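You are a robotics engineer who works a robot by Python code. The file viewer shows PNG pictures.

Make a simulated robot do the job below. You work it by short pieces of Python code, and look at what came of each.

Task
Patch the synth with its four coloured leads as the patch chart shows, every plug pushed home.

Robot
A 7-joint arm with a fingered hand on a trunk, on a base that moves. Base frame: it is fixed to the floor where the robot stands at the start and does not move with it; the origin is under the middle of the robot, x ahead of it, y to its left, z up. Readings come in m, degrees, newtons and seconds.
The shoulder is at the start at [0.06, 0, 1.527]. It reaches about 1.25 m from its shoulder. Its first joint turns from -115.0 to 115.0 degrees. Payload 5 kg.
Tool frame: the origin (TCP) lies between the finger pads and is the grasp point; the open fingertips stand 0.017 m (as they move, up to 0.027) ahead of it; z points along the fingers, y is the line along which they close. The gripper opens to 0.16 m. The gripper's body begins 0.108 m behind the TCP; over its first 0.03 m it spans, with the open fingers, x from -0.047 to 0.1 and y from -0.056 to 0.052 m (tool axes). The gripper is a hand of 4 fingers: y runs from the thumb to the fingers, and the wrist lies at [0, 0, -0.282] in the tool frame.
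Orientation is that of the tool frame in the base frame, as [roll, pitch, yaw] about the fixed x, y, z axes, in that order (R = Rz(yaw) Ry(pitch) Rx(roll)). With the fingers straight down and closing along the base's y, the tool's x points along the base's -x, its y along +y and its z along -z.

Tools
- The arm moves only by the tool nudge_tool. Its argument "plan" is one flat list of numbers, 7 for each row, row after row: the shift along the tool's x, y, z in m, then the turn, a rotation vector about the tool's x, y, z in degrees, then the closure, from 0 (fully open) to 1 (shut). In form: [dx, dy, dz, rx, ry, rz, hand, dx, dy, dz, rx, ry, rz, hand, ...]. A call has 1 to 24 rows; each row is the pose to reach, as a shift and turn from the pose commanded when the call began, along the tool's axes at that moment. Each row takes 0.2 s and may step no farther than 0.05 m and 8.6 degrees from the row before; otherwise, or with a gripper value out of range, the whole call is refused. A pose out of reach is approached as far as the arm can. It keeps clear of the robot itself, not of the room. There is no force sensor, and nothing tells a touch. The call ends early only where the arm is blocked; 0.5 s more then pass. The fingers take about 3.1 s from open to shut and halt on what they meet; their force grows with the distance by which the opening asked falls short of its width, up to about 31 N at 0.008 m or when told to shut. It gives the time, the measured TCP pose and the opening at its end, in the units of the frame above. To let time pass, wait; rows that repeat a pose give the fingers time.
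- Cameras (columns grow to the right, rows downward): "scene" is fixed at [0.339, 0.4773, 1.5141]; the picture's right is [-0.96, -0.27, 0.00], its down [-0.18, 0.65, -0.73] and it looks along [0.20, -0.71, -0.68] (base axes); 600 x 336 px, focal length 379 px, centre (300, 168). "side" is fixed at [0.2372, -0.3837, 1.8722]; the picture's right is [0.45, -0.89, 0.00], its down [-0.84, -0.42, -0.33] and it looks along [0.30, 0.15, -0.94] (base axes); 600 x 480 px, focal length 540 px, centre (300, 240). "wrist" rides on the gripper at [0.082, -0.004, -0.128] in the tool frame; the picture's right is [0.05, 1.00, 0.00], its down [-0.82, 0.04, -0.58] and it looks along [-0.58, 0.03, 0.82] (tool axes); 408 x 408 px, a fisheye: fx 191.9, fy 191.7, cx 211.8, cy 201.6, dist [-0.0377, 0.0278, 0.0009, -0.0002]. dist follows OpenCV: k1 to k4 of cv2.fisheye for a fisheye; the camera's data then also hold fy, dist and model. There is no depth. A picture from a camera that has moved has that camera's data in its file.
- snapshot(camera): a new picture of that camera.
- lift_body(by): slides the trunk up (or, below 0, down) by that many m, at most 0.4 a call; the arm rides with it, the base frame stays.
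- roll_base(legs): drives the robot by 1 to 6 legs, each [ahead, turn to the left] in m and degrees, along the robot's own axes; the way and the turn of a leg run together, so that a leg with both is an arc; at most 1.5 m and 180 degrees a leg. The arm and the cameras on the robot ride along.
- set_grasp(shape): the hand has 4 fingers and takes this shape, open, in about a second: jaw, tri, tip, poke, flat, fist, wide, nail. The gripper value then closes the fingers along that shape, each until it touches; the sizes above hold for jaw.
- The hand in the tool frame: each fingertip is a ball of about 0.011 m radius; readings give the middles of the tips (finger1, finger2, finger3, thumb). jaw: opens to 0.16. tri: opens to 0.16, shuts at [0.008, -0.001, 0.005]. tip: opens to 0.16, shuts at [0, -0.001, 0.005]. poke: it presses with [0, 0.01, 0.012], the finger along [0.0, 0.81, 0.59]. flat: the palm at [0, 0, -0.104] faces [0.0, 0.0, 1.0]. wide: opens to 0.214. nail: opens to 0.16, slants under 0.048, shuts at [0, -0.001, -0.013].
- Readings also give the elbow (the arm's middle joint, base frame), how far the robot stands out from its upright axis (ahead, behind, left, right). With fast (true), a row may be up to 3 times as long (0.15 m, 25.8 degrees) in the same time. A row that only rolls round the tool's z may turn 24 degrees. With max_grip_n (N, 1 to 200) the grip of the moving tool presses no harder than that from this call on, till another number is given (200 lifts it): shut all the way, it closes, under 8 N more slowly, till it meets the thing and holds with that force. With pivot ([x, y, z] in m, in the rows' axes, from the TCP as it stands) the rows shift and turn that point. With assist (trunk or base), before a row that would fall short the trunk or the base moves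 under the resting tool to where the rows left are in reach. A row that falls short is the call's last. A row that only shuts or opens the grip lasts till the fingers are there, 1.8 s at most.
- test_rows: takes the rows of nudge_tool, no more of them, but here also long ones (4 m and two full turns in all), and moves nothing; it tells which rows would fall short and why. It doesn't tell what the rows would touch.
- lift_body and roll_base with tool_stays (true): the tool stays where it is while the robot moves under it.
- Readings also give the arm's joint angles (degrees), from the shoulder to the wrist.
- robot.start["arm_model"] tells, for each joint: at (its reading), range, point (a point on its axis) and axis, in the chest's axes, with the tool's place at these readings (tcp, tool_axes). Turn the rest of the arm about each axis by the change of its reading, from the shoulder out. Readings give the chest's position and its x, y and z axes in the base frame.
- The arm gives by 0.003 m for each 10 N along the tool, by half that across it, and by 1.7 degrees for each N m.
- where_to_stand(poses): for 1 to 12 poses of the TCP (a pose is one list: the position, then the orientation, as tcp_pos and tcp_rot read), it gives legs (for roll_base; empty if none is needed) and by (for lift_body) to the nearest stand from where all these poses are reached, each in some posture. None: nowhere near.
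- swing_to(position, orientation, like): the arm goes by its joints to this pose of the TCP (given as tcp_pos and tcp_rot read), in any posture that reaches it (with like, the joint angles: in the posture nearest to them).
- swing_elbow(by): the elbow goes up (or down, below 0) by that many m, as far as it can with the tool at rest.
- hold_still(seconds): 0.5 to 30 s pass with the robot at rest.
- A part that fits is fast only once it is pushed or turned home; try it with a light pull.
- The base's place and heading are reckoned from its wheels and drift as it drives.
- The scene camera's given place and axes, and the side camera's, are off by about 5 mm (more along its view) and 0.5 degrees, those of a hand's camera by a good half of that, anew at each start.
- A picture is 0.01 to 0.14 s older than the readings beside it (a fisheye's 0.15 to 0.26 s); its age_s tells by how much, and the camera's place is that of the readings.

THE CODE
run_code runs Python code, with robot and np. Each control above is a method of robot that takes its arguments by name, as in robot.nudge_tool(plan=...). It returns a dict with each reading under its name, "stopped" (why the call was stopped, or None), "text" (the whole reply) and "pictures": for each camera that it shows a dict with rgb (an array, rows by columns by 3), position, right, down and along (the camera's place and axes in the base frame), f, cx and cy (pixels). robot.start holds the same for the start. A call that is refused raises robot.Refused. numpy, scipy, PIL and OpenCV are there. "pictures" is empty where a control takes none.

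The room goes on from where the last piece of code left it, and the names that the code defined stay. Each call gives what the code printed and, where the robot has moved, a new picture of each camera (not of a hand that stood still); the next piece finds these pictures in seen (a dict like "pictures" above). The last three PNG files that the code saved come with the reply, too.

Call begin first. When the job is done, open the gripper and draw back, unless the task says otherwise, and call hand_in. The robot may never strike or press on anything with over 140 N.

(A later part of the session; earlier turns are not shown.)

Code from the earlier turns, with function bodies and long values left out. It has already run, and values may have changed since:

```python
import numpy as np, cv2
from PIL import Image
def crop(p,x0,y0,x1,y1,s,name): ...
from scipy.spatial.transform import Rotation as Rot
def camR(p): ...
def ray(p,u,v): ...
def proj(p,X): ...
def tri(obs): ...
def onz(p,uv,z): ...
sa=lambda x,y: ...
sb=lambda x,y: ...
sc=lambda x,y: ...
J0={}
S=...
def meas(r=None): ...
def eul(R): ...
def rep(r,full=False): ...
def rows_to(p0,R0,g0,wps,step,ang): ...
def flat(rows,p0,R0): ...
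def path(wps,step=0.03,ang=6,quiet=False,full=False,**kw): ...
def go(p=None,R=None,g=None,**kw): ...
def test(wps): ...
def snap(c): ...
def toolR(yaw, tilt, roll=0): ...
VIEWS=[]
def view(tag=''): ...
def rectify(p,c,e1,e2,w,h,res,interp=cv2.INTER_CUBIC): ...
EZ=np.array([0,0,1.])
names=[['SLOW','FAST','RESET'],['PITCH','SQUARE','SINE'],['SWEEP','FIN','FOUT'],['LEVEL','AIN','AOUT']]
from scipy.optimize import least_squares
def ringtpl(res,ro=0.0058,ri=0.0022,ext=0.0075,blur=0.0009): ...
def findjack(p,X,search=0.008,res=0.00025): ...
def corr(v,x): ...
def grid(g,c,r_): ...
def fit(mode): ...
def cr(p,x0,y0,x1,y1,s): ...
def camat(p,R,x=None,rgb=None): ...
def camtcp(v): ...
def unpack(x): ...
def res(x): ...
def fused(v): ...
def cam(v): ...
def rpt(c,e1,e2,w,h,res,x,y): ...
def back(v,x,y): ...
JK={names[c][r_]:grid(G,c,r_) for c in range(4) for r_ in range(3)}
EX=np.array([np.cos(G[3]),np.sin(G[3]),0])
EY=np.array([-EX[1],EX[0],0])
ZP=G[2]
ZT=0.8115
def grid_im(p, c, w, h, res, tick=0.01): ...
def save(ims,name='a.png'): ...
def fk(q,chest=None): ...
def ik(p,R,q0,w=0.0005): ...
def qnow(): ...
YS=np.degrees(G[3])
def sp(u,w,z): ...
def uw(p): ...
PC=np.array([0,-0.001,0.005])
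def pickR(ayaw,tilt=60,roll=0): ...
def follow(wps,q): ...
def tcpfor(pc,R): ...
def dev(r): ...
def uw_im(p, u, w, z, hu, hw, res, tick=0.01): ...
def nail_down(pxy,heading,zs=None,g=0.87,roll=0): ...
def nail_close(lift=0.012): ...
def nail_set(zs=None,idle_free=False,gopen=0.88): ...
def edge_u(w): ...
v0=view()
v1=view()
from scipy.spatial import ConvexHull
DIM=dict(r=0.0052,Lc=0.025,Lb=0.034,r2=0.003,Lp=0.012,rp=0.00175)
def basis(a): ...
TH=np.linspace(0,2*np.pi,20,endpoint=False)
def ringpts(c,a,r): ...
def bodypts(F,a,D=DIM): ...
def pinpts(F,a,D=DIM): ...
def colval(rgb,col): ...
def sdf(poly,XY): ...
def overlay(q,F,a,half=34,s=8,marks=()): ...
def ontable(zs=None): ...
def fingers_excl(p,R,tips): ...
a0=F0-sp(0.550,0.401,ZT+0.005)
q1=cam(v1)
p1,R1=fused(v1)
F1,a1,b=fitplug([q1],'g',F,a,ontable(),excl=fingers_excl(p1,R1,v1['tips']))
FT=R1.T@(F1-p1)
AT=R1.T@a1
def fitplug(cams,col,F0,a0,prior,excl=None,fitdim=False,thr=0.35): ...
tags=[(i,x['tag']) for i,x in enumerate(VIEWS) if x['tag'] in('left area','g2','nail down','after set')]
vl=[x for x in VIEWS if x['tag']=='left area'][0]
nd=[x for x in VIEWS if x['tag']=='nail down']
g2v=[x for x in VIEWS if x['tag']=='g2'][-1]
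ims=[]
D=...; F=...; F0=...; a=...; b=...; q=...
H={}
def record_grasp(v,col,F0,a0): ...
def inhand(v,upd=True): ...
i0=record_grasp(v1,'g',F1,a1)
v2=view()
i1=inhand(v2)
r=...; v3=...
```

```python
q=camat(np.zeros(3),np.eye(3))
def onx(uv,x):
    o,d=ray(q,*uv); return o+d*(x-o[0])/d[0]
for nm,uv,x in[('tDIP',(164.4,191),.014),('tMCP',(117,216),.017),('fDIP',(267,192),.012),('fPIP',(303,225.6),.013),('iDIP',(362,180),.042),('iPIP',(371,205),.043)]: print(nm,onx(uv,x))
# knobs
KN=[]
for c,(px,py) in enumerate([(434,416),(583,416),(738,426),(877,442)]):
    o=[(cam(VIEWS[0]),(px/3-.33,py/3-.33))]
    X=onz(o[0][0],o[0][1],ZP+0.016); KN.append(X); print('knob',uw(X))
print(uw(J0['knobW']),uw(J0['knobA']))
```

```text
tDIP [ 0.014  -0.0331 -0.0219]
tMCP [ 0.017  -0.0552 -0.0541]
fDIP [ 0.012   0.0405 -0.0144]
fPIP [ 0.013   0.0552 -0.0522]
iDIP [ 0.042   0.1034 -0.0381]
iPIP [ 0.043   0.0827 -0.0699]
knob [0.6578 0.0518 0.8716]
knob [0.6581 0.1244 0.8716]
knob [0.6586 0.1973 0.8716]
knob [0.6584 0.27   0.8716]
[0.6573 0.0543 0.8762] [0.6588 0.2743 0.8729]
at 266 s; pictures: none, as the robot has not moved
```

```python
KN=[sp(0.658,uw(JK[names[c][0]])[1],ZP) for c in range(4)]
def chain(pts,rs,n=4):
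    out=[]
    for i in range(len(pts)-1):
        for s in np.linspace(0,1,n,endpoint=(i==len(pts)-2)): out.append(np.r_[np.array(pts[i])*(1-s)+np.array(pts[i+1])*s,rs[i]*(1-s)+rs[i+1]*s])
    return out
def handmodel(idle=(0.108,-0.003),op=0.0):
    m={}
    m['thumb']=chain([[0,-0.018-op,0.004],[0,-0.030-op,-0.021],[0,-0.053-op*.6,-0.054],[0,-0.04,-0.11]],[.0125,.0145,.017,.018],5)
    m['f2']=chain([[0,0.014+op,0.006],[0,0.034+op,-0.013],[0,0.051+op*.6,-0.05],[0,0.04,-0.11]],[.011,.0125,.013,.013],5)
    for nm,x in(('f1',0.03),('f3',-0.03)):
        L=[]
        for (y,z) in(idle,(0.125,-0.015)):
            k=(0.125-y)/0.025; L+=chain([[x,y,z],[x,0.103-0.017*k,-0.038+0.012*k],[x,0.083-0.010*k,-0.07+0.008*k],[x,0.04,-0.11]],[.011,.012,.013,.013],4)
        m[nm]=L
    m['palm']=[[x,y,z,0.02] for x in(-0.027,0,0.027) for y in(-0.036,0,0.032) for z in(-0.128,-0.16)]+[[0,0,z,0.05] for z in(-0.21,-0.25,-0.282)]
    m['cam']=[[x,y,-0.128,0.018] for x in(0.06,0.085) for y in(-0.012,0.006)]
    return {k:np.array(v) for k,v in m.items()}
PLUGGED={}
def boxd(X,lo,hi): return np.linalg.norm(np.maximum(np.maximum(lo-X,X-hi),0),axis=1)+np.minimum(np.maximum(lo-X,X-hi).max(1),0)
def clear(p,R,skip=(),**kw):
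    out={}
    for nm,m in handmodel(**kw).items():
        X=p+m[:,:3]@R.T; r=m[:,3]; U=np.c_[X@EX,X@EY,X[:,2]]
        d={'synth':boxd(U,np.array([0.635,-0.003,0.8]),np.array([0.808,0.326,ZP+0.001]))}
        d['board']=np.hypot(np.maximum(edge_u(U[:,1])-U[:,0],0),np.maximum(U[:,2]-ZT,0))
        for i,k in enumerate(KN): d['knob%d'%i]=np.hypot(np.maximum(np.linalg.norm((X-k)[:,:2],axis=1)-0.011,0),np.maximum(X[:,2]-ZP-0.018,0))
        for k in PLUGGED:
            if k not in skip: d[k]=np.hypot(np.maximum(np.linalg.norm((X-JK[k])[:,:2],axis=1)-0.0055,0),np.maximum(X[:,2]-ZP-0.036,0))
        n=np.array([0.928,-0.372,0]); t=np.array([0.372,0.928,0]); s_=X@t
        dn=(0.864+0.553*(X[:,2]-0.808)-X@n)*0.875
        d['chart']=np.linalg.norm(np.c_[np.maximum(dn,0),np.maximum(np.maximum(s_-0.275,-0.155-s_),0),np.maximum(X[:,2]-1.07,0)],axis=1)
        for k in d: out[nm+'-'+k]=(d[k]-r).min()
    return sorted(out.items(),key=lambda x:x[1])
def insR(hrel,lean=0):
    # hand orientation with the held plug vertical; hrel: heading relative to the synth's EX
    a=H['a']; y=np.array([0,1.,0]); y=y-a*(y@a); y/=np.linalg.norm(y); B=np.stack([np.cross(y,a),y,a],1)
    return toolR(YS+hrel,0,lean)@B.T
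def insP(jack,R,h):
    # TCP so that the pin tip is h above the jack
    return JK[jack]+[0,0,h]-R@(H['F']+H['a']*DIM['Lp'])
def fmt(c,n=4): return ' '.join('%s %.0f'%(k,x*1000) for k,x in c[:n])
for hr in range(-60,91,15):
    R=insR(hr); print(hr,fmt(clear(insP('SWEEP',R,-0.014),R)))
```

```text
-60 f1-synth -7 thumb-knob2 0 f2-synth 2 thumb-synth 2
-45 f1-synth -7 f2-synth 2 thumb-synth 2 thumb-knob2 3
-30 f1-synth -7 f2-synth 2 thumb-synth 2 thumb-knob2 8
-15 f1-synth -7 f2-synth 2 thumb-synth 2 thumb-knob2 14
0 f1-synth -7 f1-knob3 0 f2-synth 2 thumb-synth 2
15 f1-synth -7 f1-knob3 -1 f2-synth 2 thumb-synth 2
30 f1-synth 2 f2-synth 2 thumb-synth 2 f2-knob2 10
45 f2-synth 2 thumb-synth 2 f2-knob2 3 f3-knob3 13
60 f2-knob2 -2 f2-synth 2 thumb-synth 2 f3-knob3 23
75 f2-knob2 -3 f2-synth 2 thumb-synth 2 f1-synth 29
90 f2-knob2 -1 f2-synth 2 thumb-synth 2 f1-synth 23
at 266 s; pictures: none, as the robot has not moved
```

```python
Ri=insR(35)
def checkpath(wps,**kw):
    rows=rows_to(S['p'],S['R'],0,[(p,R,0) for p,R in wps],0.02,6); best={}
    for p,R,_ in rows:
        for k,x in clear(p,R,**kw)[:3]: best[k]=min(best.get(k,9),x)
    print('clear:',fmt(sorted(best.items(),key=lambda x:x[1]),5)); return min(best.values())
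w=[(sp(0.60,0.36,0.93),pickR(-134,45,0)),(sp(0.66,0.28,0.95),Ri),(insP('SWEEP',Ri,0.05),Ri),(insP('SWEEP',Ri,0.02),Ri)]
checkpath(w); test(w)
path([(p,R,None) for p,R in w],step=0.015,ang=5,full=True)
v=view('over sweep'); save([inhand(v),cr(snap('scene'),130,140,260,240,5.5)])
```

```text
clear: f1-knob3 26 f2-knob2 30 f1-synth 31 f3-board 41 f2-knob3 56
every row is in reach
fingertips at the last pose, as now bent (base frame): [[0.671, -0.028, 0.896], [0.716, -0.119, 0.904], [0.72, -0.019, 0.93], [0.719, -0.15, 0.906]]
t 273.3 stop None p [ 0.7123 -0.1327  0.9104] rot [-179.9, 33.5, -171.1] w 0.0066 dp_mm [-2.6 -0.1  1.5] dR [ 0.11 -0.22  0.04]
  tips [[0.0301, 0.1, 0.0016], [0.0005, 0.0127, 0.0068], [-0.0299, 0.1012, 0.0014], [-0.0001, -0.016, 0.0042]] 
  q [3.8, 60.5, -15.0, 117.3, -38.2, -37.1, -67.7] elbow [0.5127, -0.0451, 1.5891] chest [0.0007, -0.0006, 1.3816] base [-0.0044, 0.0011, 0.0]
inhand dF mm [ 0.3  -0.92  0.46] a [ 0.5473 -0.0665  0.8343] bias -0.23
at 275 s; pictures: scene, wrist, side, a.png
```

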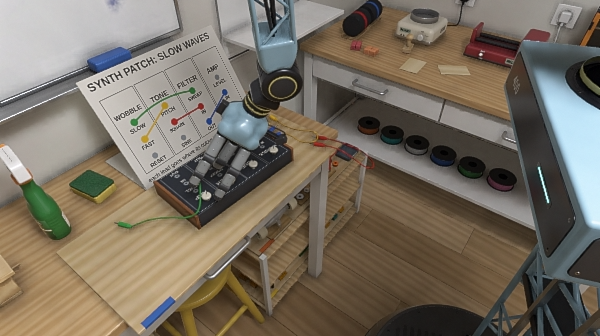

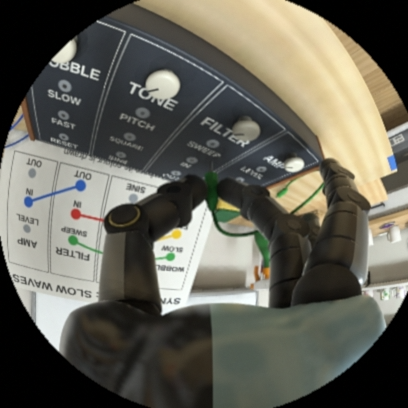

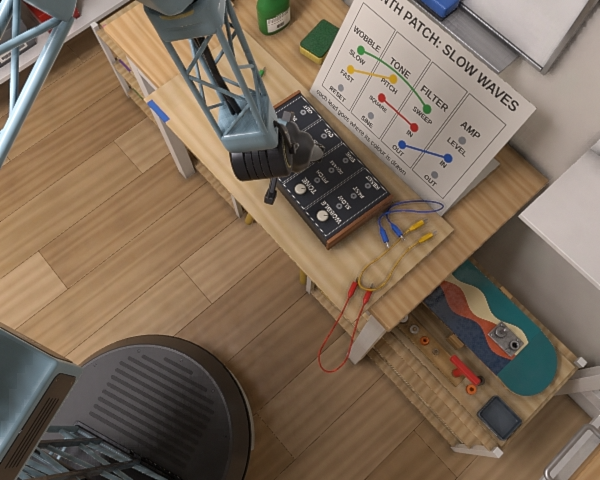

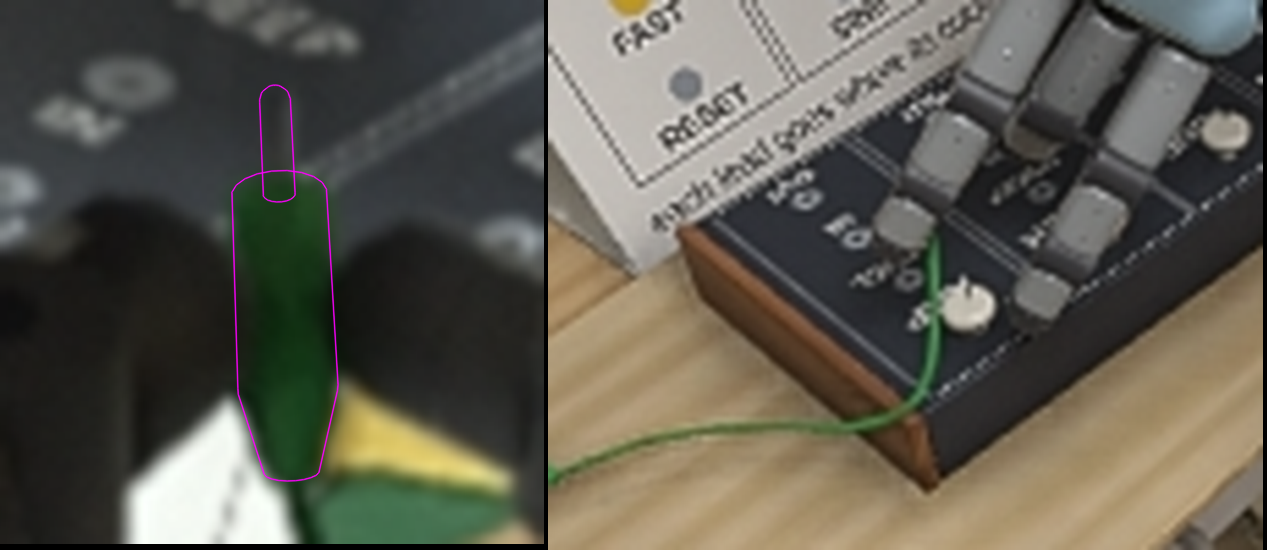

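```python
def gam(im,g=0.55): return (255*(im/255.)**g).astype(np.uint8)
r=robot.hold_still(seconds=1.0); print(r['gripper_width'],r['fingertips']); vb=view()
save([cr(v3,175,145,250,225,7),gam(cr(v,175,145,250,225,7)),gam(cr(vb,175,145,250,225,7))])
save(gam(cr(vb,60,40,360,300,4),0.7),'b.png')
```

```text
0.0066 [[0.0301, 0.1, 0.0016], [0.0005, 0.0127, 0.0068], [-0.0299, 0.1012, 0.0014], [-0.0001, -0.016, 0.0042]]
at 279 s; pictures: scene, wrist, side, a.png, b.png
```

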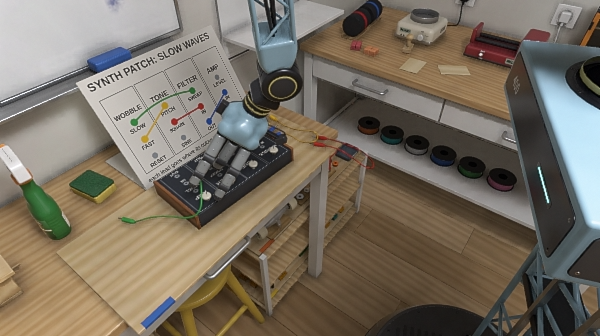

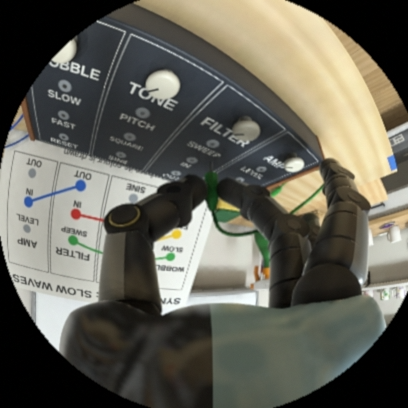

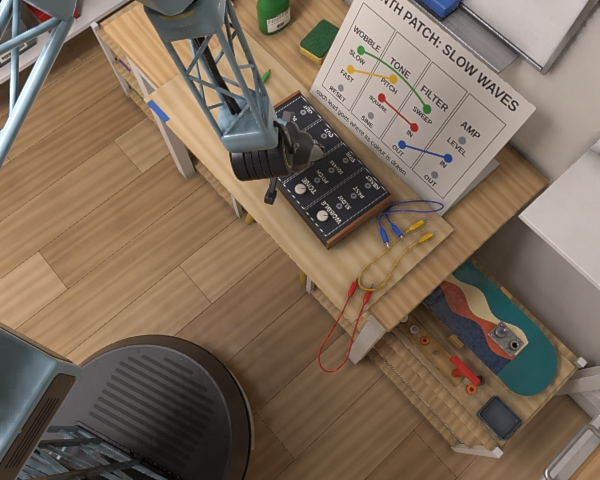

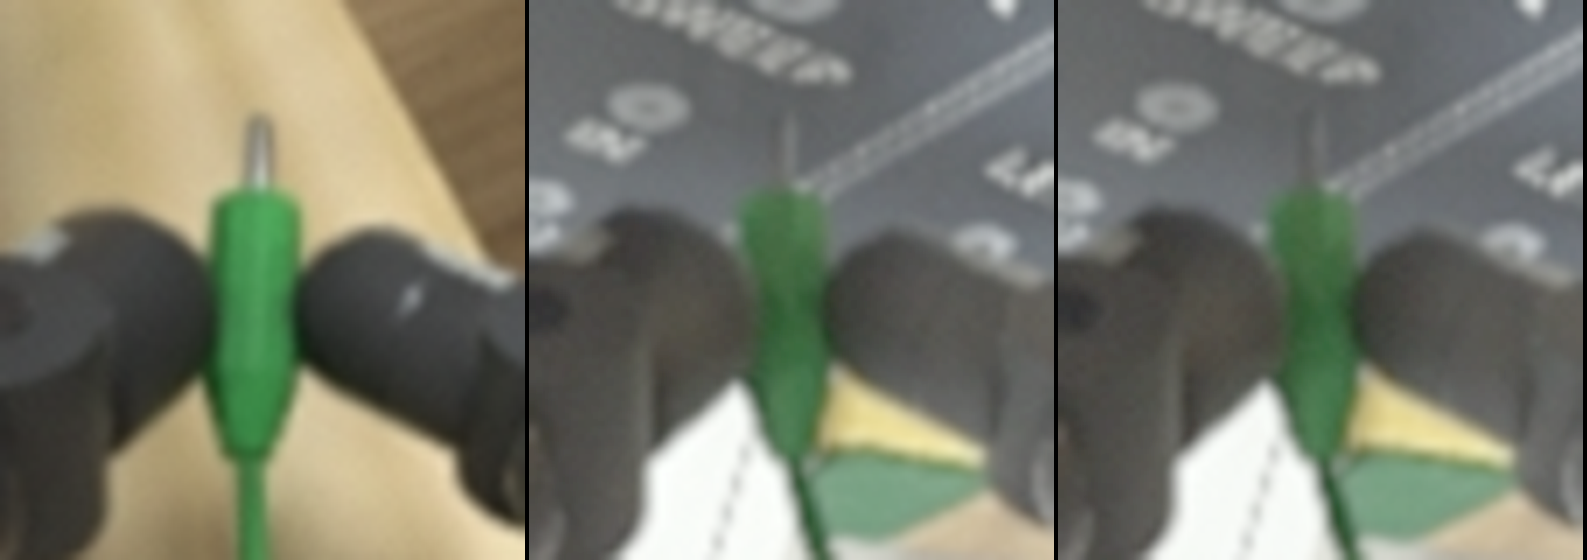

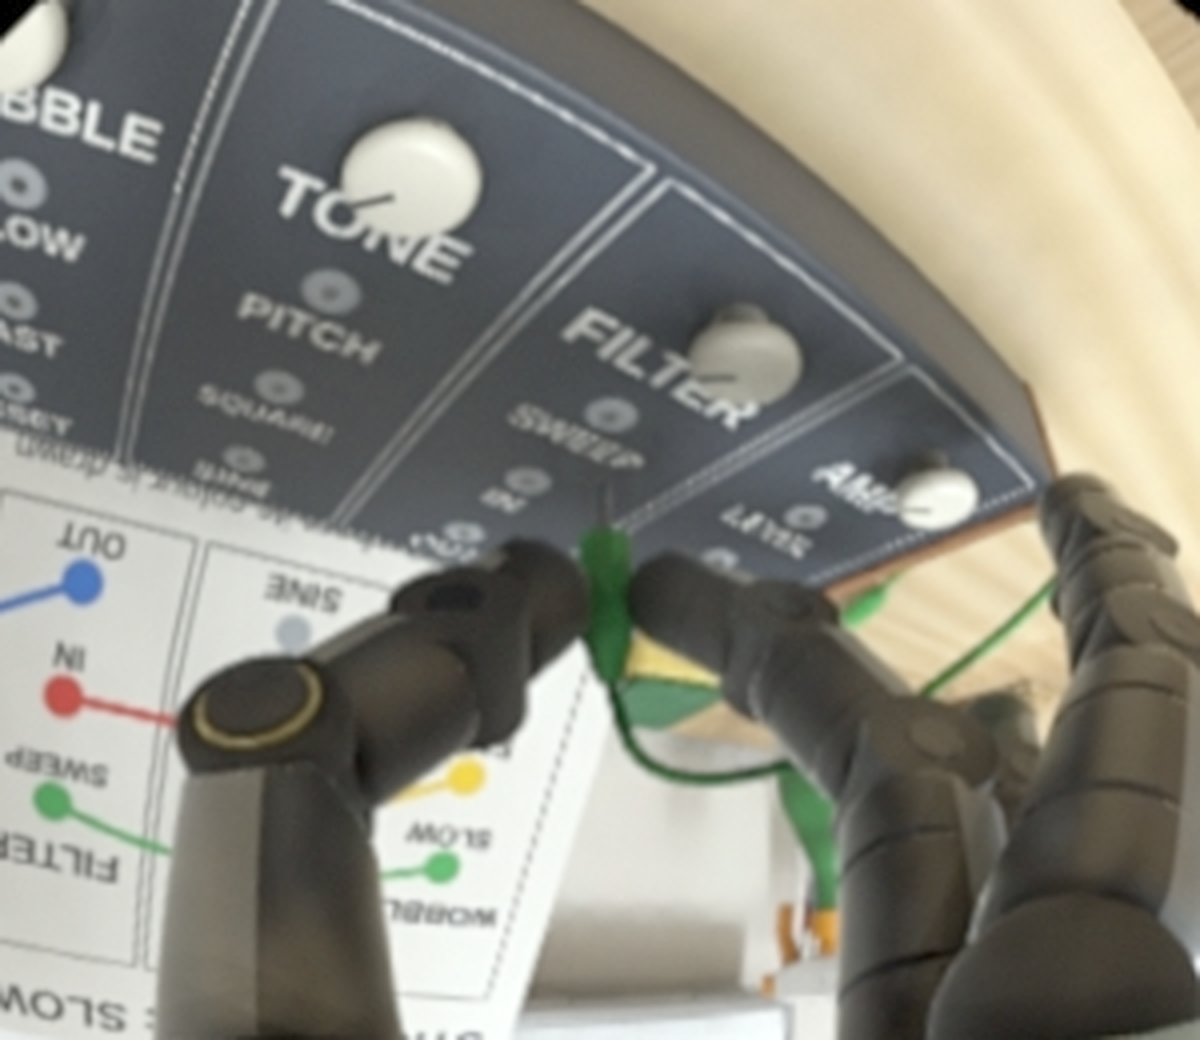

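```python
def locate(v,skip=(),minq=0.85,verbose=True):
    p0,R0=fused(v); p,R=p0,R0
    for it in range(2):
        q=camat(p,R,rgb=v['rgb']); ob=[]
        for k,X in JK.items():
            if k in skip or k in PLUGGED: continue
            d=X-q['position']; 
            if -d[2]/np.linalg.norm(d)<0.28: continue
            Y,s_=findjack(q,X,search=0.005 if it==0 else 0.003)
            if s_>minq: ob.append((k,proj(q,Y)))
        if len(ob)<2: print('few jacks',len(ob)); return p0,R0
        def f(x):
            qq=camat(p0+x[:3],Rot.from_rotvec(x[3:]).as_matrix()@R0)
            return np.r_[x[:3]/0.0008,x[3:]/0.002,((proj(qq,np.array([JK[k] for k,_ in ob]))-np.array([u for _,u in ob]))/0.2).ravel()]
        s=least_squares(f,np.zeros(6),loss='soft_l1',x_scale=0.001); p=p0+s.x[:3]; R=Rot.from_rotvec(s.x[3:]).as_matrix()@R0
    if verbose: print('loc',len(ob),'jacks; shift',np.round(s.x[:3]*1000,1),np.round(np.degrees(s.x[3:]),2),'rms px',round(float(np.sqrt(np.mean(s.fun[6:]**2))*0.2),2))
    return p,R
def tipstate(v,jack,**kw):
    p,R=locate(v,**kw); tip=p+R@(H['F']+H['a']*DIM['Lp']); a=R@H['a']; e=tip-JK[jack]
    hd=-R[:,0]*[1,1,0]; hd/=np.linalg.norm(hd); lf=np.cross(EZ,hd)
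    print('tip-jack fwd,left,up mm',np.round(np.array([e@hd,e@lf,e[2]])*1000,2),'lean fwd,left deg',np.round(np.degrees([a@hd,a@lf]),1))
    return p,R,e
def show(v,p,R,jack,g=0.6,half=30,s=9):
    q=camat(p,R,rgb=gam(v['rgb'],g)); F=p+R@H['F']; a=R@H['a']
    c=proj(q,F+a*0.003); x0,y0=(c-half).astype(int); raw=cr(q,x0,y0,x0+2*half,y0+2*half,s); im=raw.copy()
    T=lambda p:((p-[x0,y0]+0.5)*s-0.5)
    for pts,col in((bodypts(F,a),(255,0,255)),(pinpts(F,a),(255,0,255)),(ringpts(JK[jack],EZ,0.0058),(0,255,255)),(ringpts(JK[jack],EZ,0.002),(0,255,255))):
        pl=T(proj(q,pts)); cv2.polylines(im,[np.round(pl[ConvexHull(pl).vertices]*16).astype(np.int32)],True,col,1,cv2.LINE_AA,4)
    return np.hstack([raw,im])
def avgview(n=3,tag=''):
    v=view(tag); ims=[v['rgb'].astype(float)]+[snap('wrist')['rgb'].astype(float) for i in range(n-1)]
    print('frame diff',[round(float(np.abs(ims[0]-i).mean()),2) for i in ims[1:]]) if tag=='dbg' else None
    v['rgb']=np.round(np.mean(ims,0)).astype(np.uint8); return v
inhand(vb)
Ri=insR(35); r=go(insP('SWEEP',Ri,0.010),Ri,step=0.005)
v=avgview(4,'dbg'); inhand(v); p,R,e=tipstate(v,'SWEEP'); save(show(v,p,R,'SWEEP'))
```

```text
inhand dF mm [ 0.26 -0.89  0.4 ] a [ 0.5473 -0.0657  0.8343] bias -0.18
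t 282.8 stop None p [ 0.7135 -0.1342  0.9016] rot [175.4, 33.3, -173.8] w 0.0066 dp_mm [-1.5 -1.   2.4] dR [ 0.1  -0.11 -0.09]
frame diff [10.48, 5.77, 8.52]
inhand dF mm [ 0.19 -0.76  0.3 ] a [ 0.5477 -0.0588  0.8346] bias 0.0
loc 9 jacks; shift [ 0.3 -0.1  1.5] [ 0.07  0.02 -0.14] rms px 0.08
tip-jack fwd,left,up mm [-0.45 -0.63 12.36] lean fwd,left deg [0.  0.5]
at 283 s; pictures: scene, wrist, side, a.png
```

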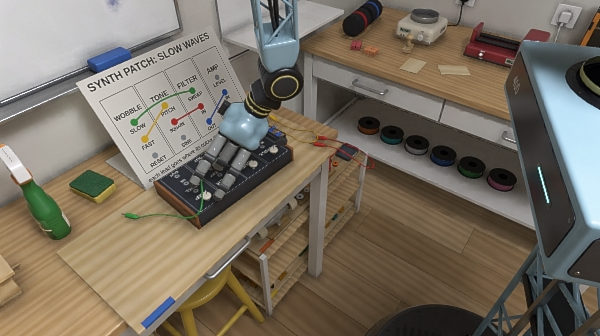

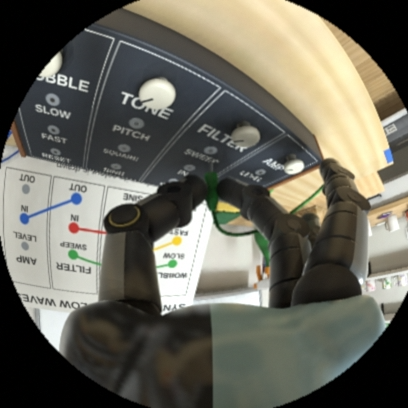

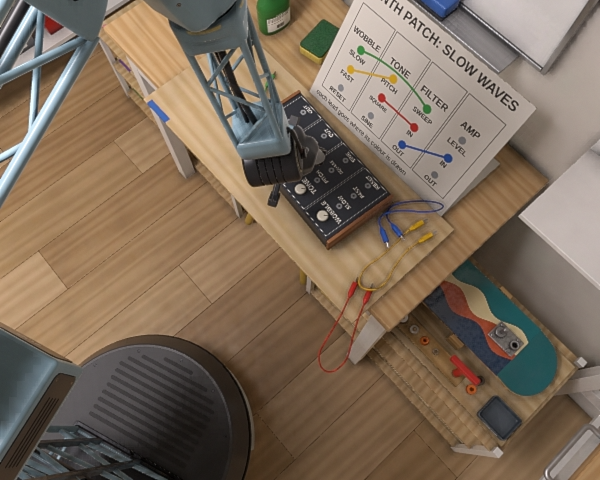

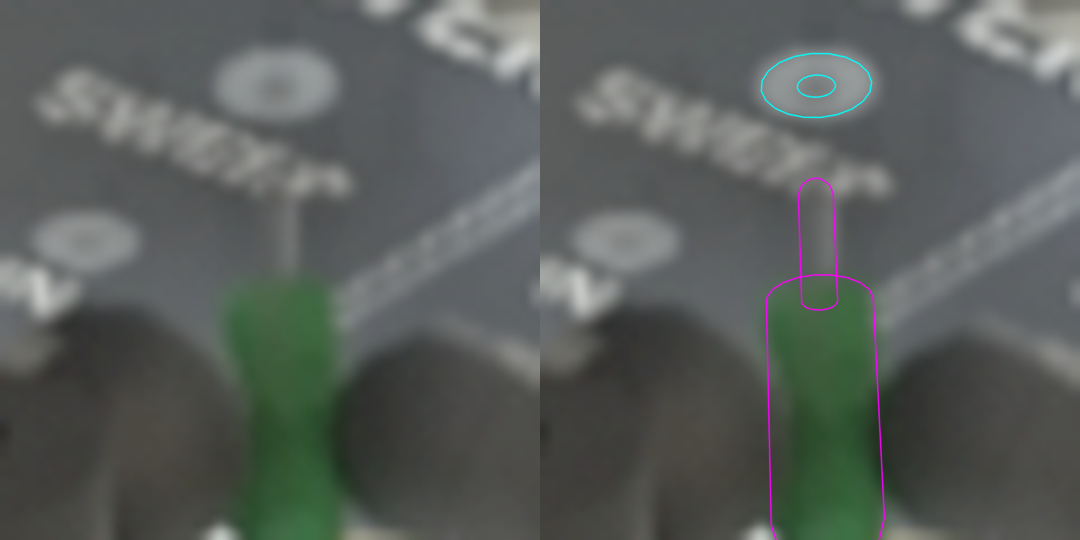

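```python
def servo(jack,e,h,off=(0,0),step=0.003,gain=1.0):
    R=S['R']; hd=-R[:,0]*[1,1,0]; hd/=np.linalg.norm(hd); lf=np.cross(EZ,hd)
    d=(np.array([0,0,h])+hd*off[0]+lf*off[1]-e); d[:2]*=gain
    return go(S['p']+d,step=step,quiet=True)
ims=[]
for h in(0.004,0.001):
    r=servo('SWEEP',e,h); print(r['gripper_width']); v=avgview(3); p,R,e=tipstate(v,'SWEEP',skip=['SWEEP']); ims.append(show(v,p,R,'SWEEP',half=24,s=10))
save(np.vstack(ims))
```

```text
0.0066
loc 7 jacks; shift [ 0.8 -0.7  0.7] [ 0.07 -0.02 -0.13] rms px 0.07
tip-jack fwd,left,up mm [0.88 0.67 2.41] lean fwd,left deg [0.  0.5]
0.0066
loc 7 jacks; shift [0.6 0.3 0.8] [ 0.06 -0.01 -0.13] rms px 0.06
tip-jack fwd,left,up mm [-0.    0.48  1.25] lean fwd,left deg [0.  0.5]
at 289 s; pictures: scene, wrist, side, a.png
```

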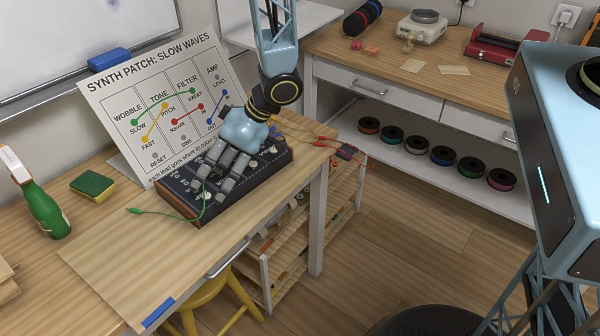

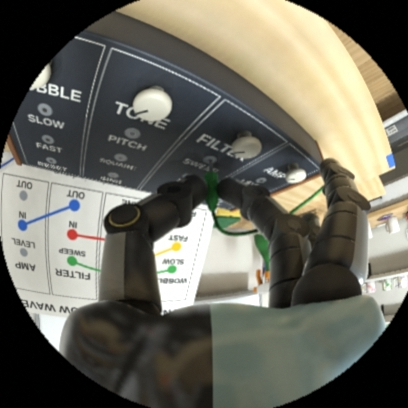

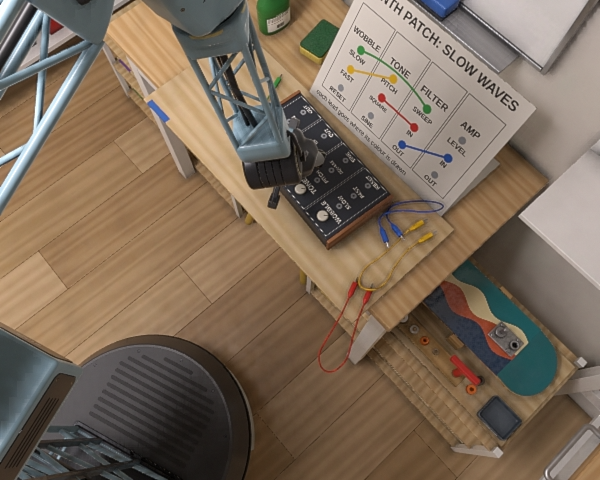

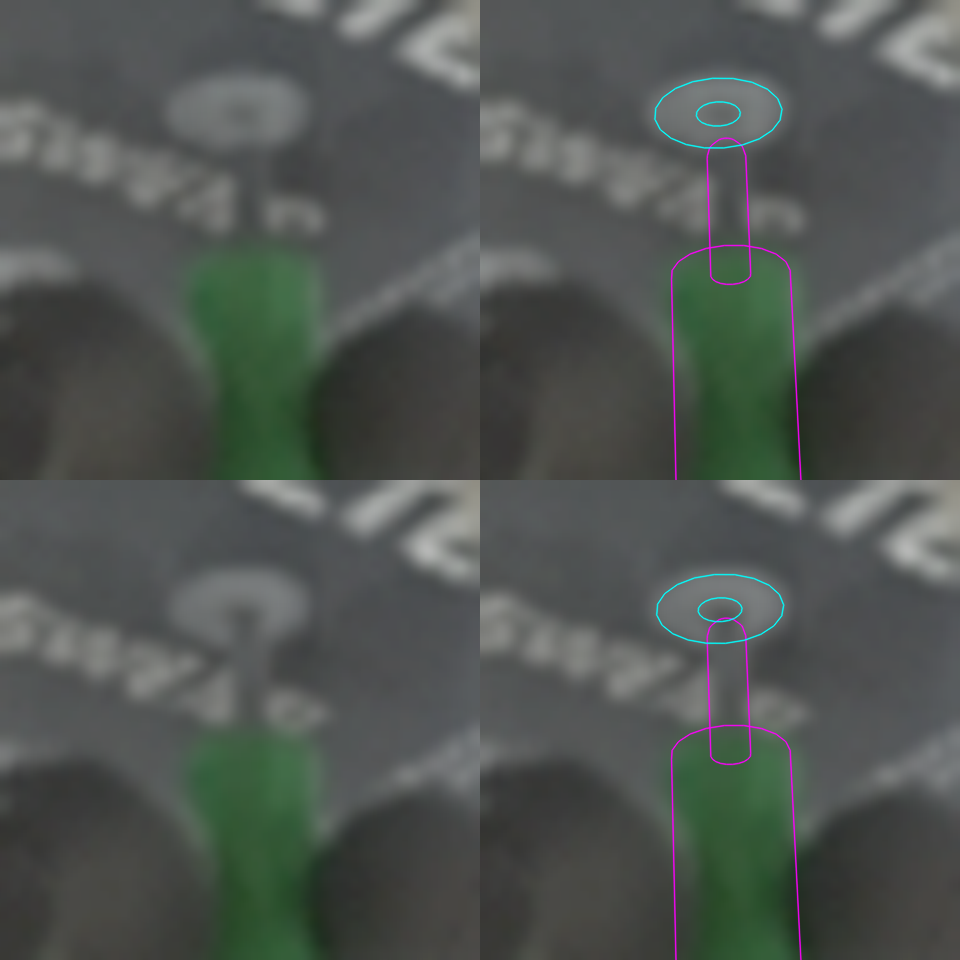

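```python
ims=[]
r=servo('SWEEP',e,-0.0015,off=(-0.0003,-0.0002)); print(r['gripper_width']); v=avgview(3); inhand(v,False); p,R,e=tipstate(v,'SWEEP',skip=['SWEEP']); print('lag',np.round((p-S['p'])*1000,1)); ims.append(show(v,p,R,'SWEEP',half=24,s=10))
r=go(S['p']-[0,0,0.002],quiet=True); print(r['gripper_width']); v=avgview(3); inhand(v,False); p,R,e=tipstate(v,'SWEEP',skip=['SWEEP']); print('lag',np.round((p-S['p'])*1000,1)); ims.append(show(v,p,R,'SWEEP',half=24,s=10))
save(np.vstack(ims))
```

```text
0.0049
inhand dF mm [-0.25 -0.88 -0.38] a [ 0.5479 -0.0485  0.8351] bias 0.77
loc 7 jacks; shift [ 0.1 -0.2  0.6] [ 0.04 -0.01 -0.09] rms px 0.04
tip-jack fwd,left,up mm [-0.75 -0.52 -1.29] lean fwd,left deg [0.  0.5]
lag [-0.  -0.1  1.1]
0.0049
inhand dF mm [-0.42 -0.82 -0.64] a [ 0.548  -0.0467  0.8352] bias 0.76
loc 7 jacks; shift [ 0.7 -0.4  0.9] [ 0.07 -0.02 -0.17] rms px 0.1
tip-jack fwd,left,up mm [-0.54 -0.61 -3.1 ] lean fwd,left deg [0.1 0.5]
lag [ 0.2 -0.1  1.3]
at 295 s; pictures: scene, wrist, side, a.png
```

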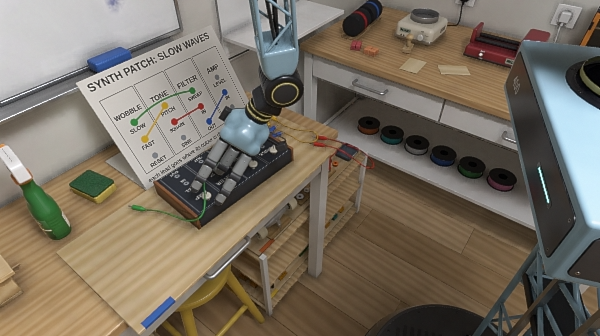

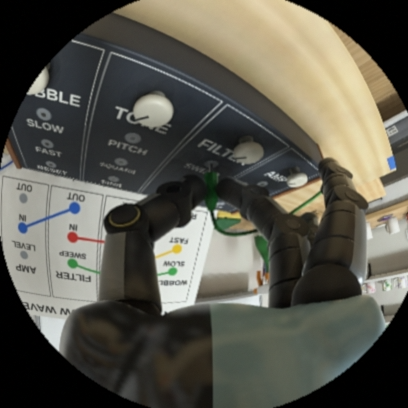

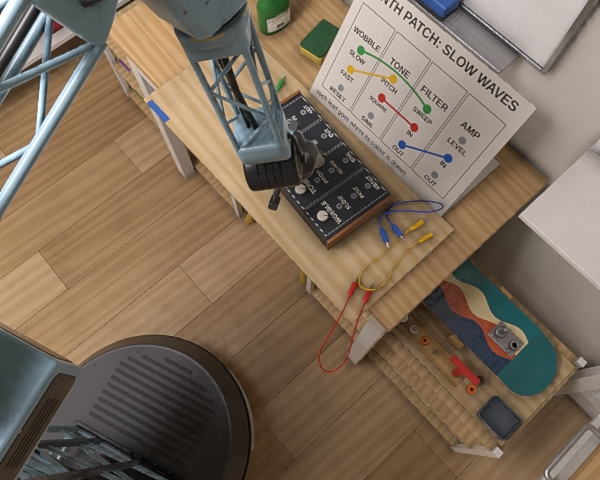

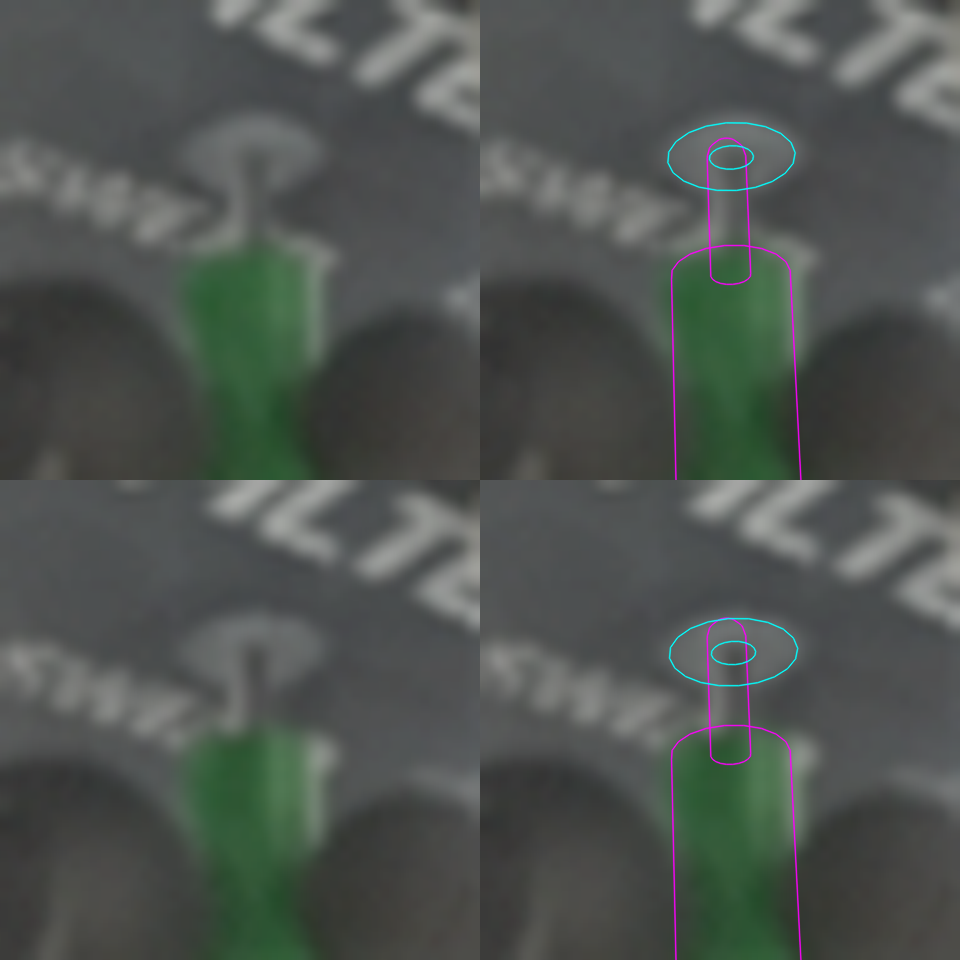

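```python
ims=[]
for k in range(2):
    r=go(S['p']-[0,0,0.003],quiet=True); print(r['gripper_width'],r['fingertips']); v=avgview(2); 
    try: inhand(v,False)
    except Exception as ex: print(ex)
    p,R,e=tipstate(v,'SWEEP',skip=['SWEEP']); print('lag',np.round((p-S['p'])*1000,1)); ims.append(show(v,p,R,'SWEEP',half=24,s=10))
    if r['gripper_width']<0.002: break
save(np.vstack(ims))
```

```text
0.005 [[0.0296, 0.1, 0.0019], [0.0005, 0.0127, 0.0068], [-0.0298, 0.1007, 0.0025], [-0.0004, -0.017, 0.0046]]
inhand dF mm [-0.47 -0.53 -0.72] a [ 0.5476 -0.0594  0.8346] bias 0.62
loc 6 jacks; shift [0.4 0.  1.4] [ 0.   -0.01 -0.07] rms px 0.05
tip-jack fwd,left,up mm [ 0.   -0.41 -4.93] lean fwd,left deg [0.1 0.5]
lag [0.7 0.1 2.4]
0.0068 [[0.0296, 0.1, 0.0019], [-0.0006, 0.0135, 0.0068], [-0.0298, 0.1007, 0.0025], [-0.0001, -0.016, 0.0038]]
inhand dF mm [-1.   -0.03 -1.53] a [ 0.5481 -0.045   0.8352] bias 0.6
loc 6 jacks; shift [ 0.2 -0.1  1.1] [ 0.02 -0.01 -0.09] rms px 0.06
tip-jack fwd,left,up mm [-0.44 -0.83 -8.13] lean fwd,left deg [0.1 0.5]
lag [ 0.3 -0.3  2.2]
at 301 s; pictures: scene, wrist, side, a.png
```

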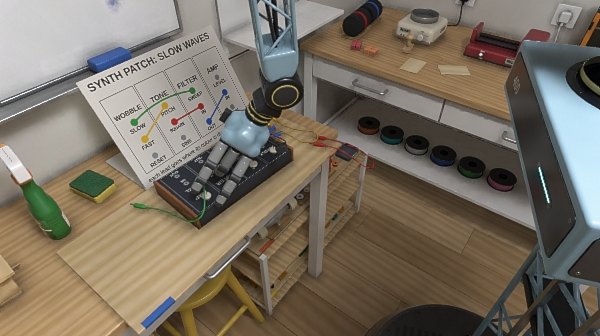

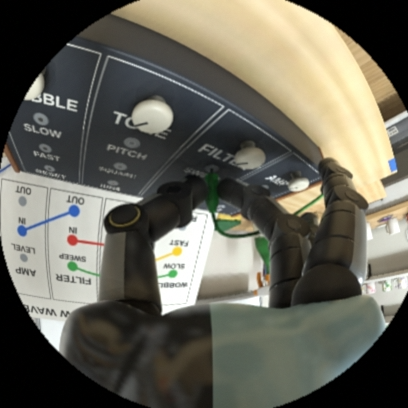

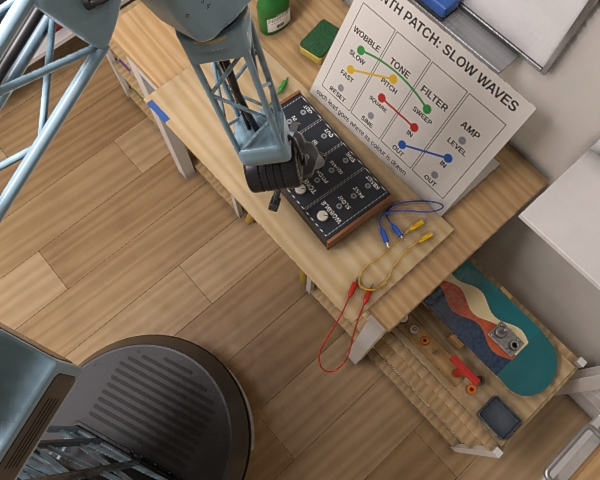

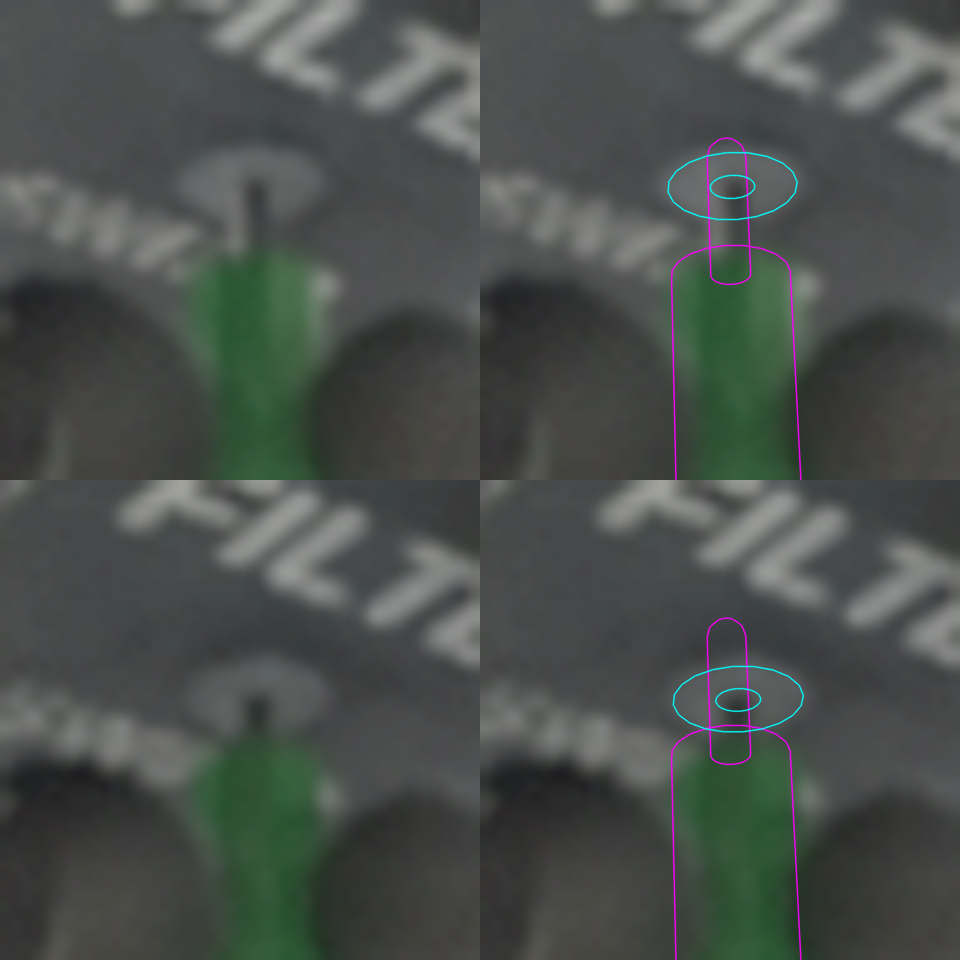

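```python
def injack(v,jack,col,p,R,h0,held=True,tilt_sd=0.03):
    q=camat(p,R,rgb=v['rgb']); J=JK[jack]
    def pr(F,a):
        X=F+a*(J[2]-F[2])/a[2]; return np.r_[(X-J)[:2]/0.0002,a[:2]/tilt_sd]
    F,a,b=fitplug([q],col,J+[0,0,h0],-EZ,pr,excl=fingers_excl(p,R,v['tips']) if held else None,thr=0.45)
    print(jack,'gap mm %.1f'%((F[2]-J[2])*1000),'xy',np.round((F-J)[:2]*1000,1),'lean',np.round(np.degrees(a[:2]),1),'bias %.2f'%b)
    q['rgb']=gam(v['rgb'],0.6); return F,a,overlay(q,F,a,half=30,s=8,marks=[J])
ims=[]
F,a,im=injack(v,'SWEEP','g',p,R,0.007); ims.append(im)
for k in range(2):
    r=go(S['p']-[0,0,0.003],quiet=True); print(r['gripper_width'],r['fingertips']); v=avgview(2)
    p,R,e=tipstate(v,'SWEEP',skip=['SWEEP']); print('lag',np.round((p-S['p'])*1000,1)); F,a,im=injack(v,'SWEEP','g',p,R,F[2]-ZP-0.002); ims.append(im)
    if r['gripper_width']<0.002: break
save(ims)
```

```text
SWEEP gap mm 7.8 xy [ 0.1 -0.3] lean [-0.4  1.3] bias 0.63
0.0067 [[0.0296, 0.1, 0.0019], [-0.0006, 0.0135, 0.0068], [-0.0298, 0.1007, 0.0025], [-0.0001, -0.016, 0.0038]]
loc 6 jacks; shift [ 0.1 -0.3  2. ] [ 0.02 -0.02 -0.07] rms px 0.05
tip-jack fwd,left,up mm [-0.72 -0.75 -9.55] lean fwd,left deg [0.2 0.4]
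lag [-0.1 -0.3  3.8]
SWEEP gap mm 7.8 xy [ 0.1 -0.1] lean [-0.5  1. ] bias 0.34
0.0069 [[0.0296, 0.1, 0.0019], [-0.0006, 0.0135, 0.0068], [-0.0298, 0.1007, 0.0025], [0.0, -0.0151, 0.0029]]
loc 5 jacks; shift [0.3 0.4 1.2] [ 0.   -0.01 -0.06] rms px 0.06
tip-jack fwd,left,up mm [ -0.97  -0.64 -13.81] lean fwd,left deg [0.1 0.4]
lag [-0.2 -0.2  2.6]
SWEEP gap mm 9.0 xy [-0.1 -0.2] lean [0.9 1.3] bias -0.13
at 307 s; pictures: scene, wrist, side, a.png
```

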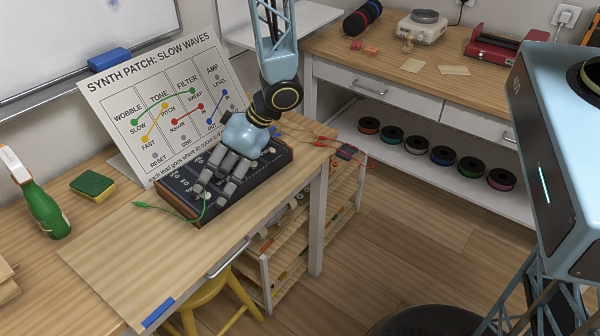

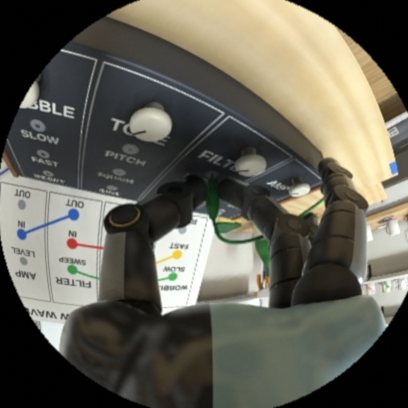

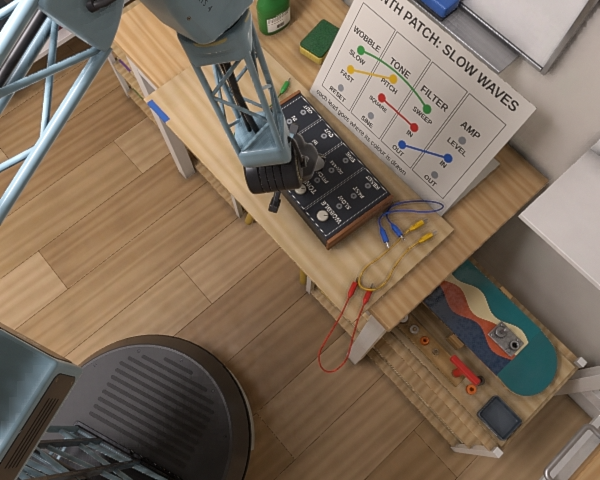

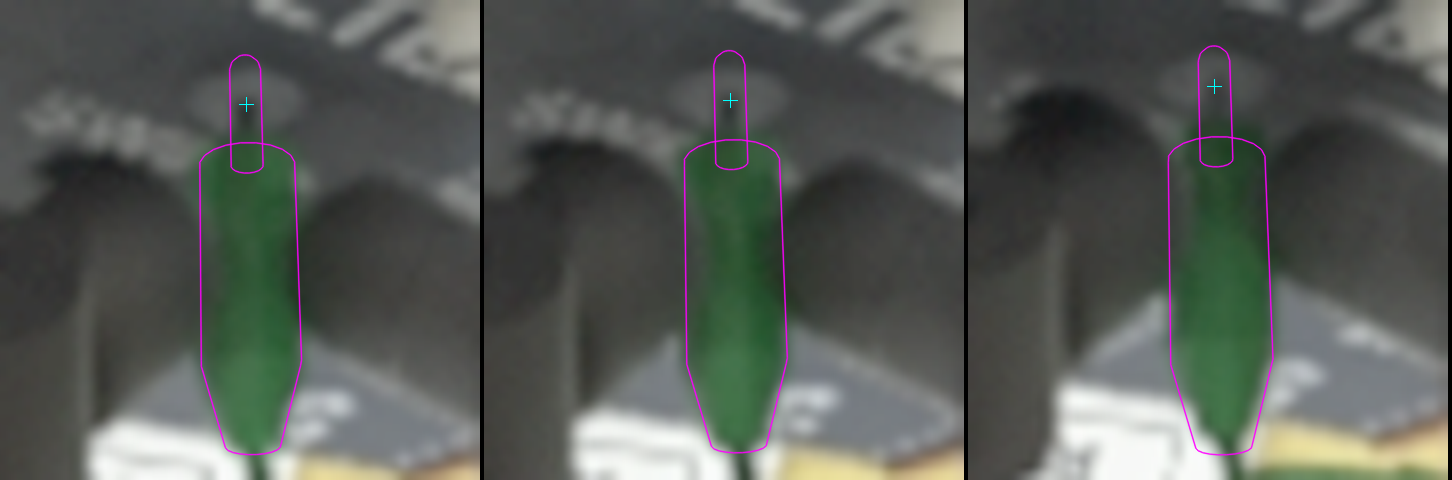

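```python
go(S['p']+[0,0,0.002],quiet=True)
r=go(g=0.91,quiet=True); r=robot.hold_still(seconds=1.0); print(r['gripper_width'],r['fingertips'])
Ri=toolR(YS+35,30,0)
r=go(tcpfor(JK['SWEEP']+[0,0,0.0075+0.018],Ri),Ri,step=0.004)
v=avgview(3); p,R=locate(v,skip=['SWEEP']); F,a,im=injack(v,'SWEEP','g',p,R,0.0075)
tips=v['tips']; pc=p+R@PC; print('pinch - jack',np.round((pc-JK['SWEEP'])*1000,1)); save([im,gam(cr(v,130,110,300,260,3.2),0.7)])
```

```text
0.0143 [[0.0296, 0.1, 0.0019], [-0.0004, 0.017, 0.0058], [-0.0298, 0.1007, 0.0025], [-0.0002, -0.0181, 0.0029]]
t 311.6 stop None p [ 0.7156 -0.1321  0.8859] rot [-179.9, 29.9, -171.2] w 0.0133 dp_mm [-1.  -0.2  0.5] dR [-0.1   0.09 -0.06]
loc 6 jacks; shift [-0.   0.5  0.7] [-0.    0.02 -0.04] rms px 0.05
SWEEP gap mm 7.2 xy [-0.1  0.3] lean [ 0.8 -1.6] bias 0.43
pinch - jack [-0.5  0.7 26.7]
at 312 s; pictures: scene, wrist, side, a.png
```

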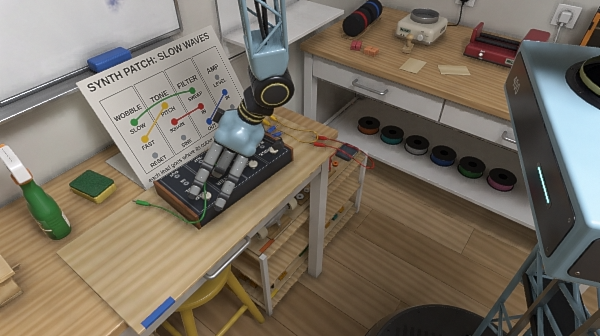

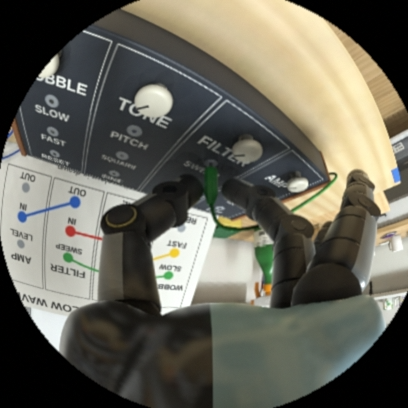

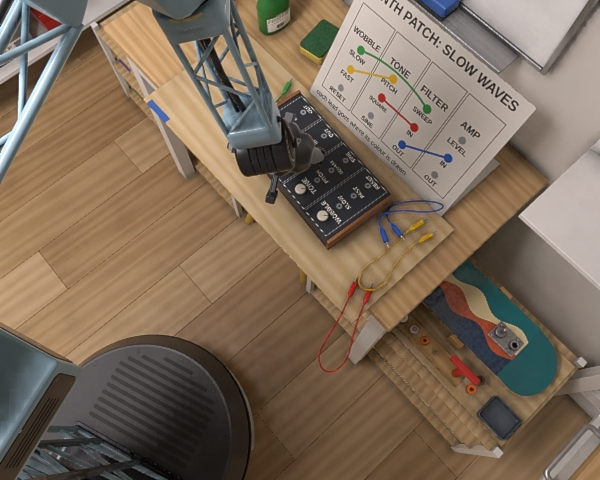

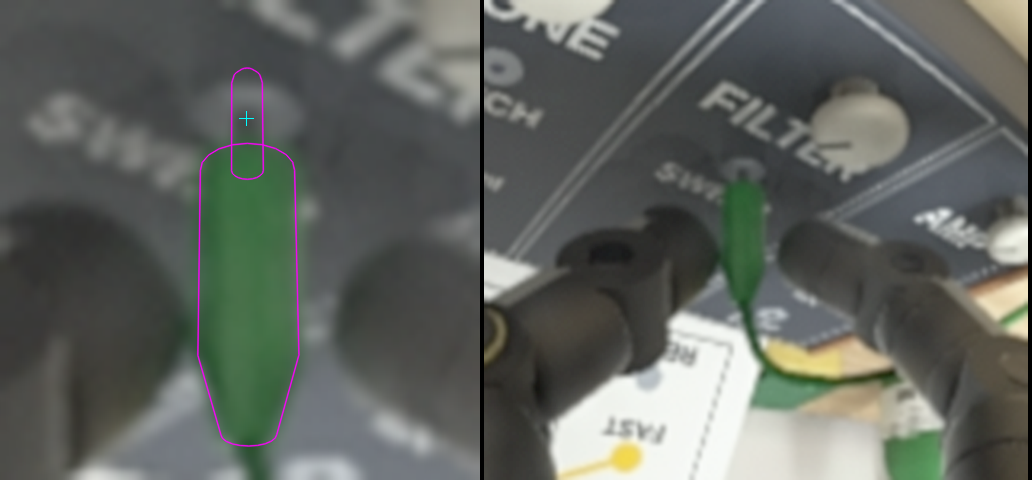

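```python
go(S['p']-S['R'][:,1]*0.001+[0.0005,0,-0.001],quiet=True)
r=go(g=1.0,max_grip_n=25,quiet=True); r=robot.hold_still(seconds=1.0); print(r['gripper_width'],r['fingertips'],*dev(r))
ims=[]; gap=0.0072
for dz in(0,0.003,0.003,0.003):
    if dz: r=go(S['p']-[0,0,dz],quiet=True)
    v=avgview(2); p,R=locate(v,skip=['SWEEP'],verbose=False); print('w',r['gripper_width'],'lag',np.round((p-S['p'])*1000,1),'pinch h %.1f'%(((p+R@PC)[2]-ZP)*1000))
    F,a,im=injack(v,'SWEEP','g',p,R,gap); gap=F[2]-ZP; ims.append(im)
    if r['gripper_width']<0.003: break
save([i[:,60:-60] for i in ims])
```

```text
0.0081 [[0.0304, 0.094, 0.0047], [0.0006, 0.0128, 0.0059], [-0.0303, 0.0988, 0.0034], [0.0002, -0.015, 0.0026]] [-0.7  0.3  0.5] [0.17 0.03 0.09]
w 0.0081 lag [-0.1  0.1  0.3] pinch h 24.8
SWEEP gap mm 7.7 xy [-0.   0.1] lean [ 0.6 -2.1] bias 0.68
w 0.0083 lag [0.2 0.2 2.5] pinch h 24.0
SWEEP gap mm 7.3 xy [-0.1  0.2] lean [ 0.7 -2.1] bias 0.65
w 0.0084 lag [-0.3  0.2  3.8] pinch h 22.4
SWEEP gap mm 5.5 xy [-0.1  0.3] lean [ 1.2 -2. ] bias 0.58
w 0.0085 lag [-0.2  0.2  3.8] pinch h 19.3
SWEEP gap mm 2.6 xy [-0.1  0.4] lean [ 0.2 -2.7] bias 0.56
at 319 s; pictures: scene, wrist, side, a.png
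```

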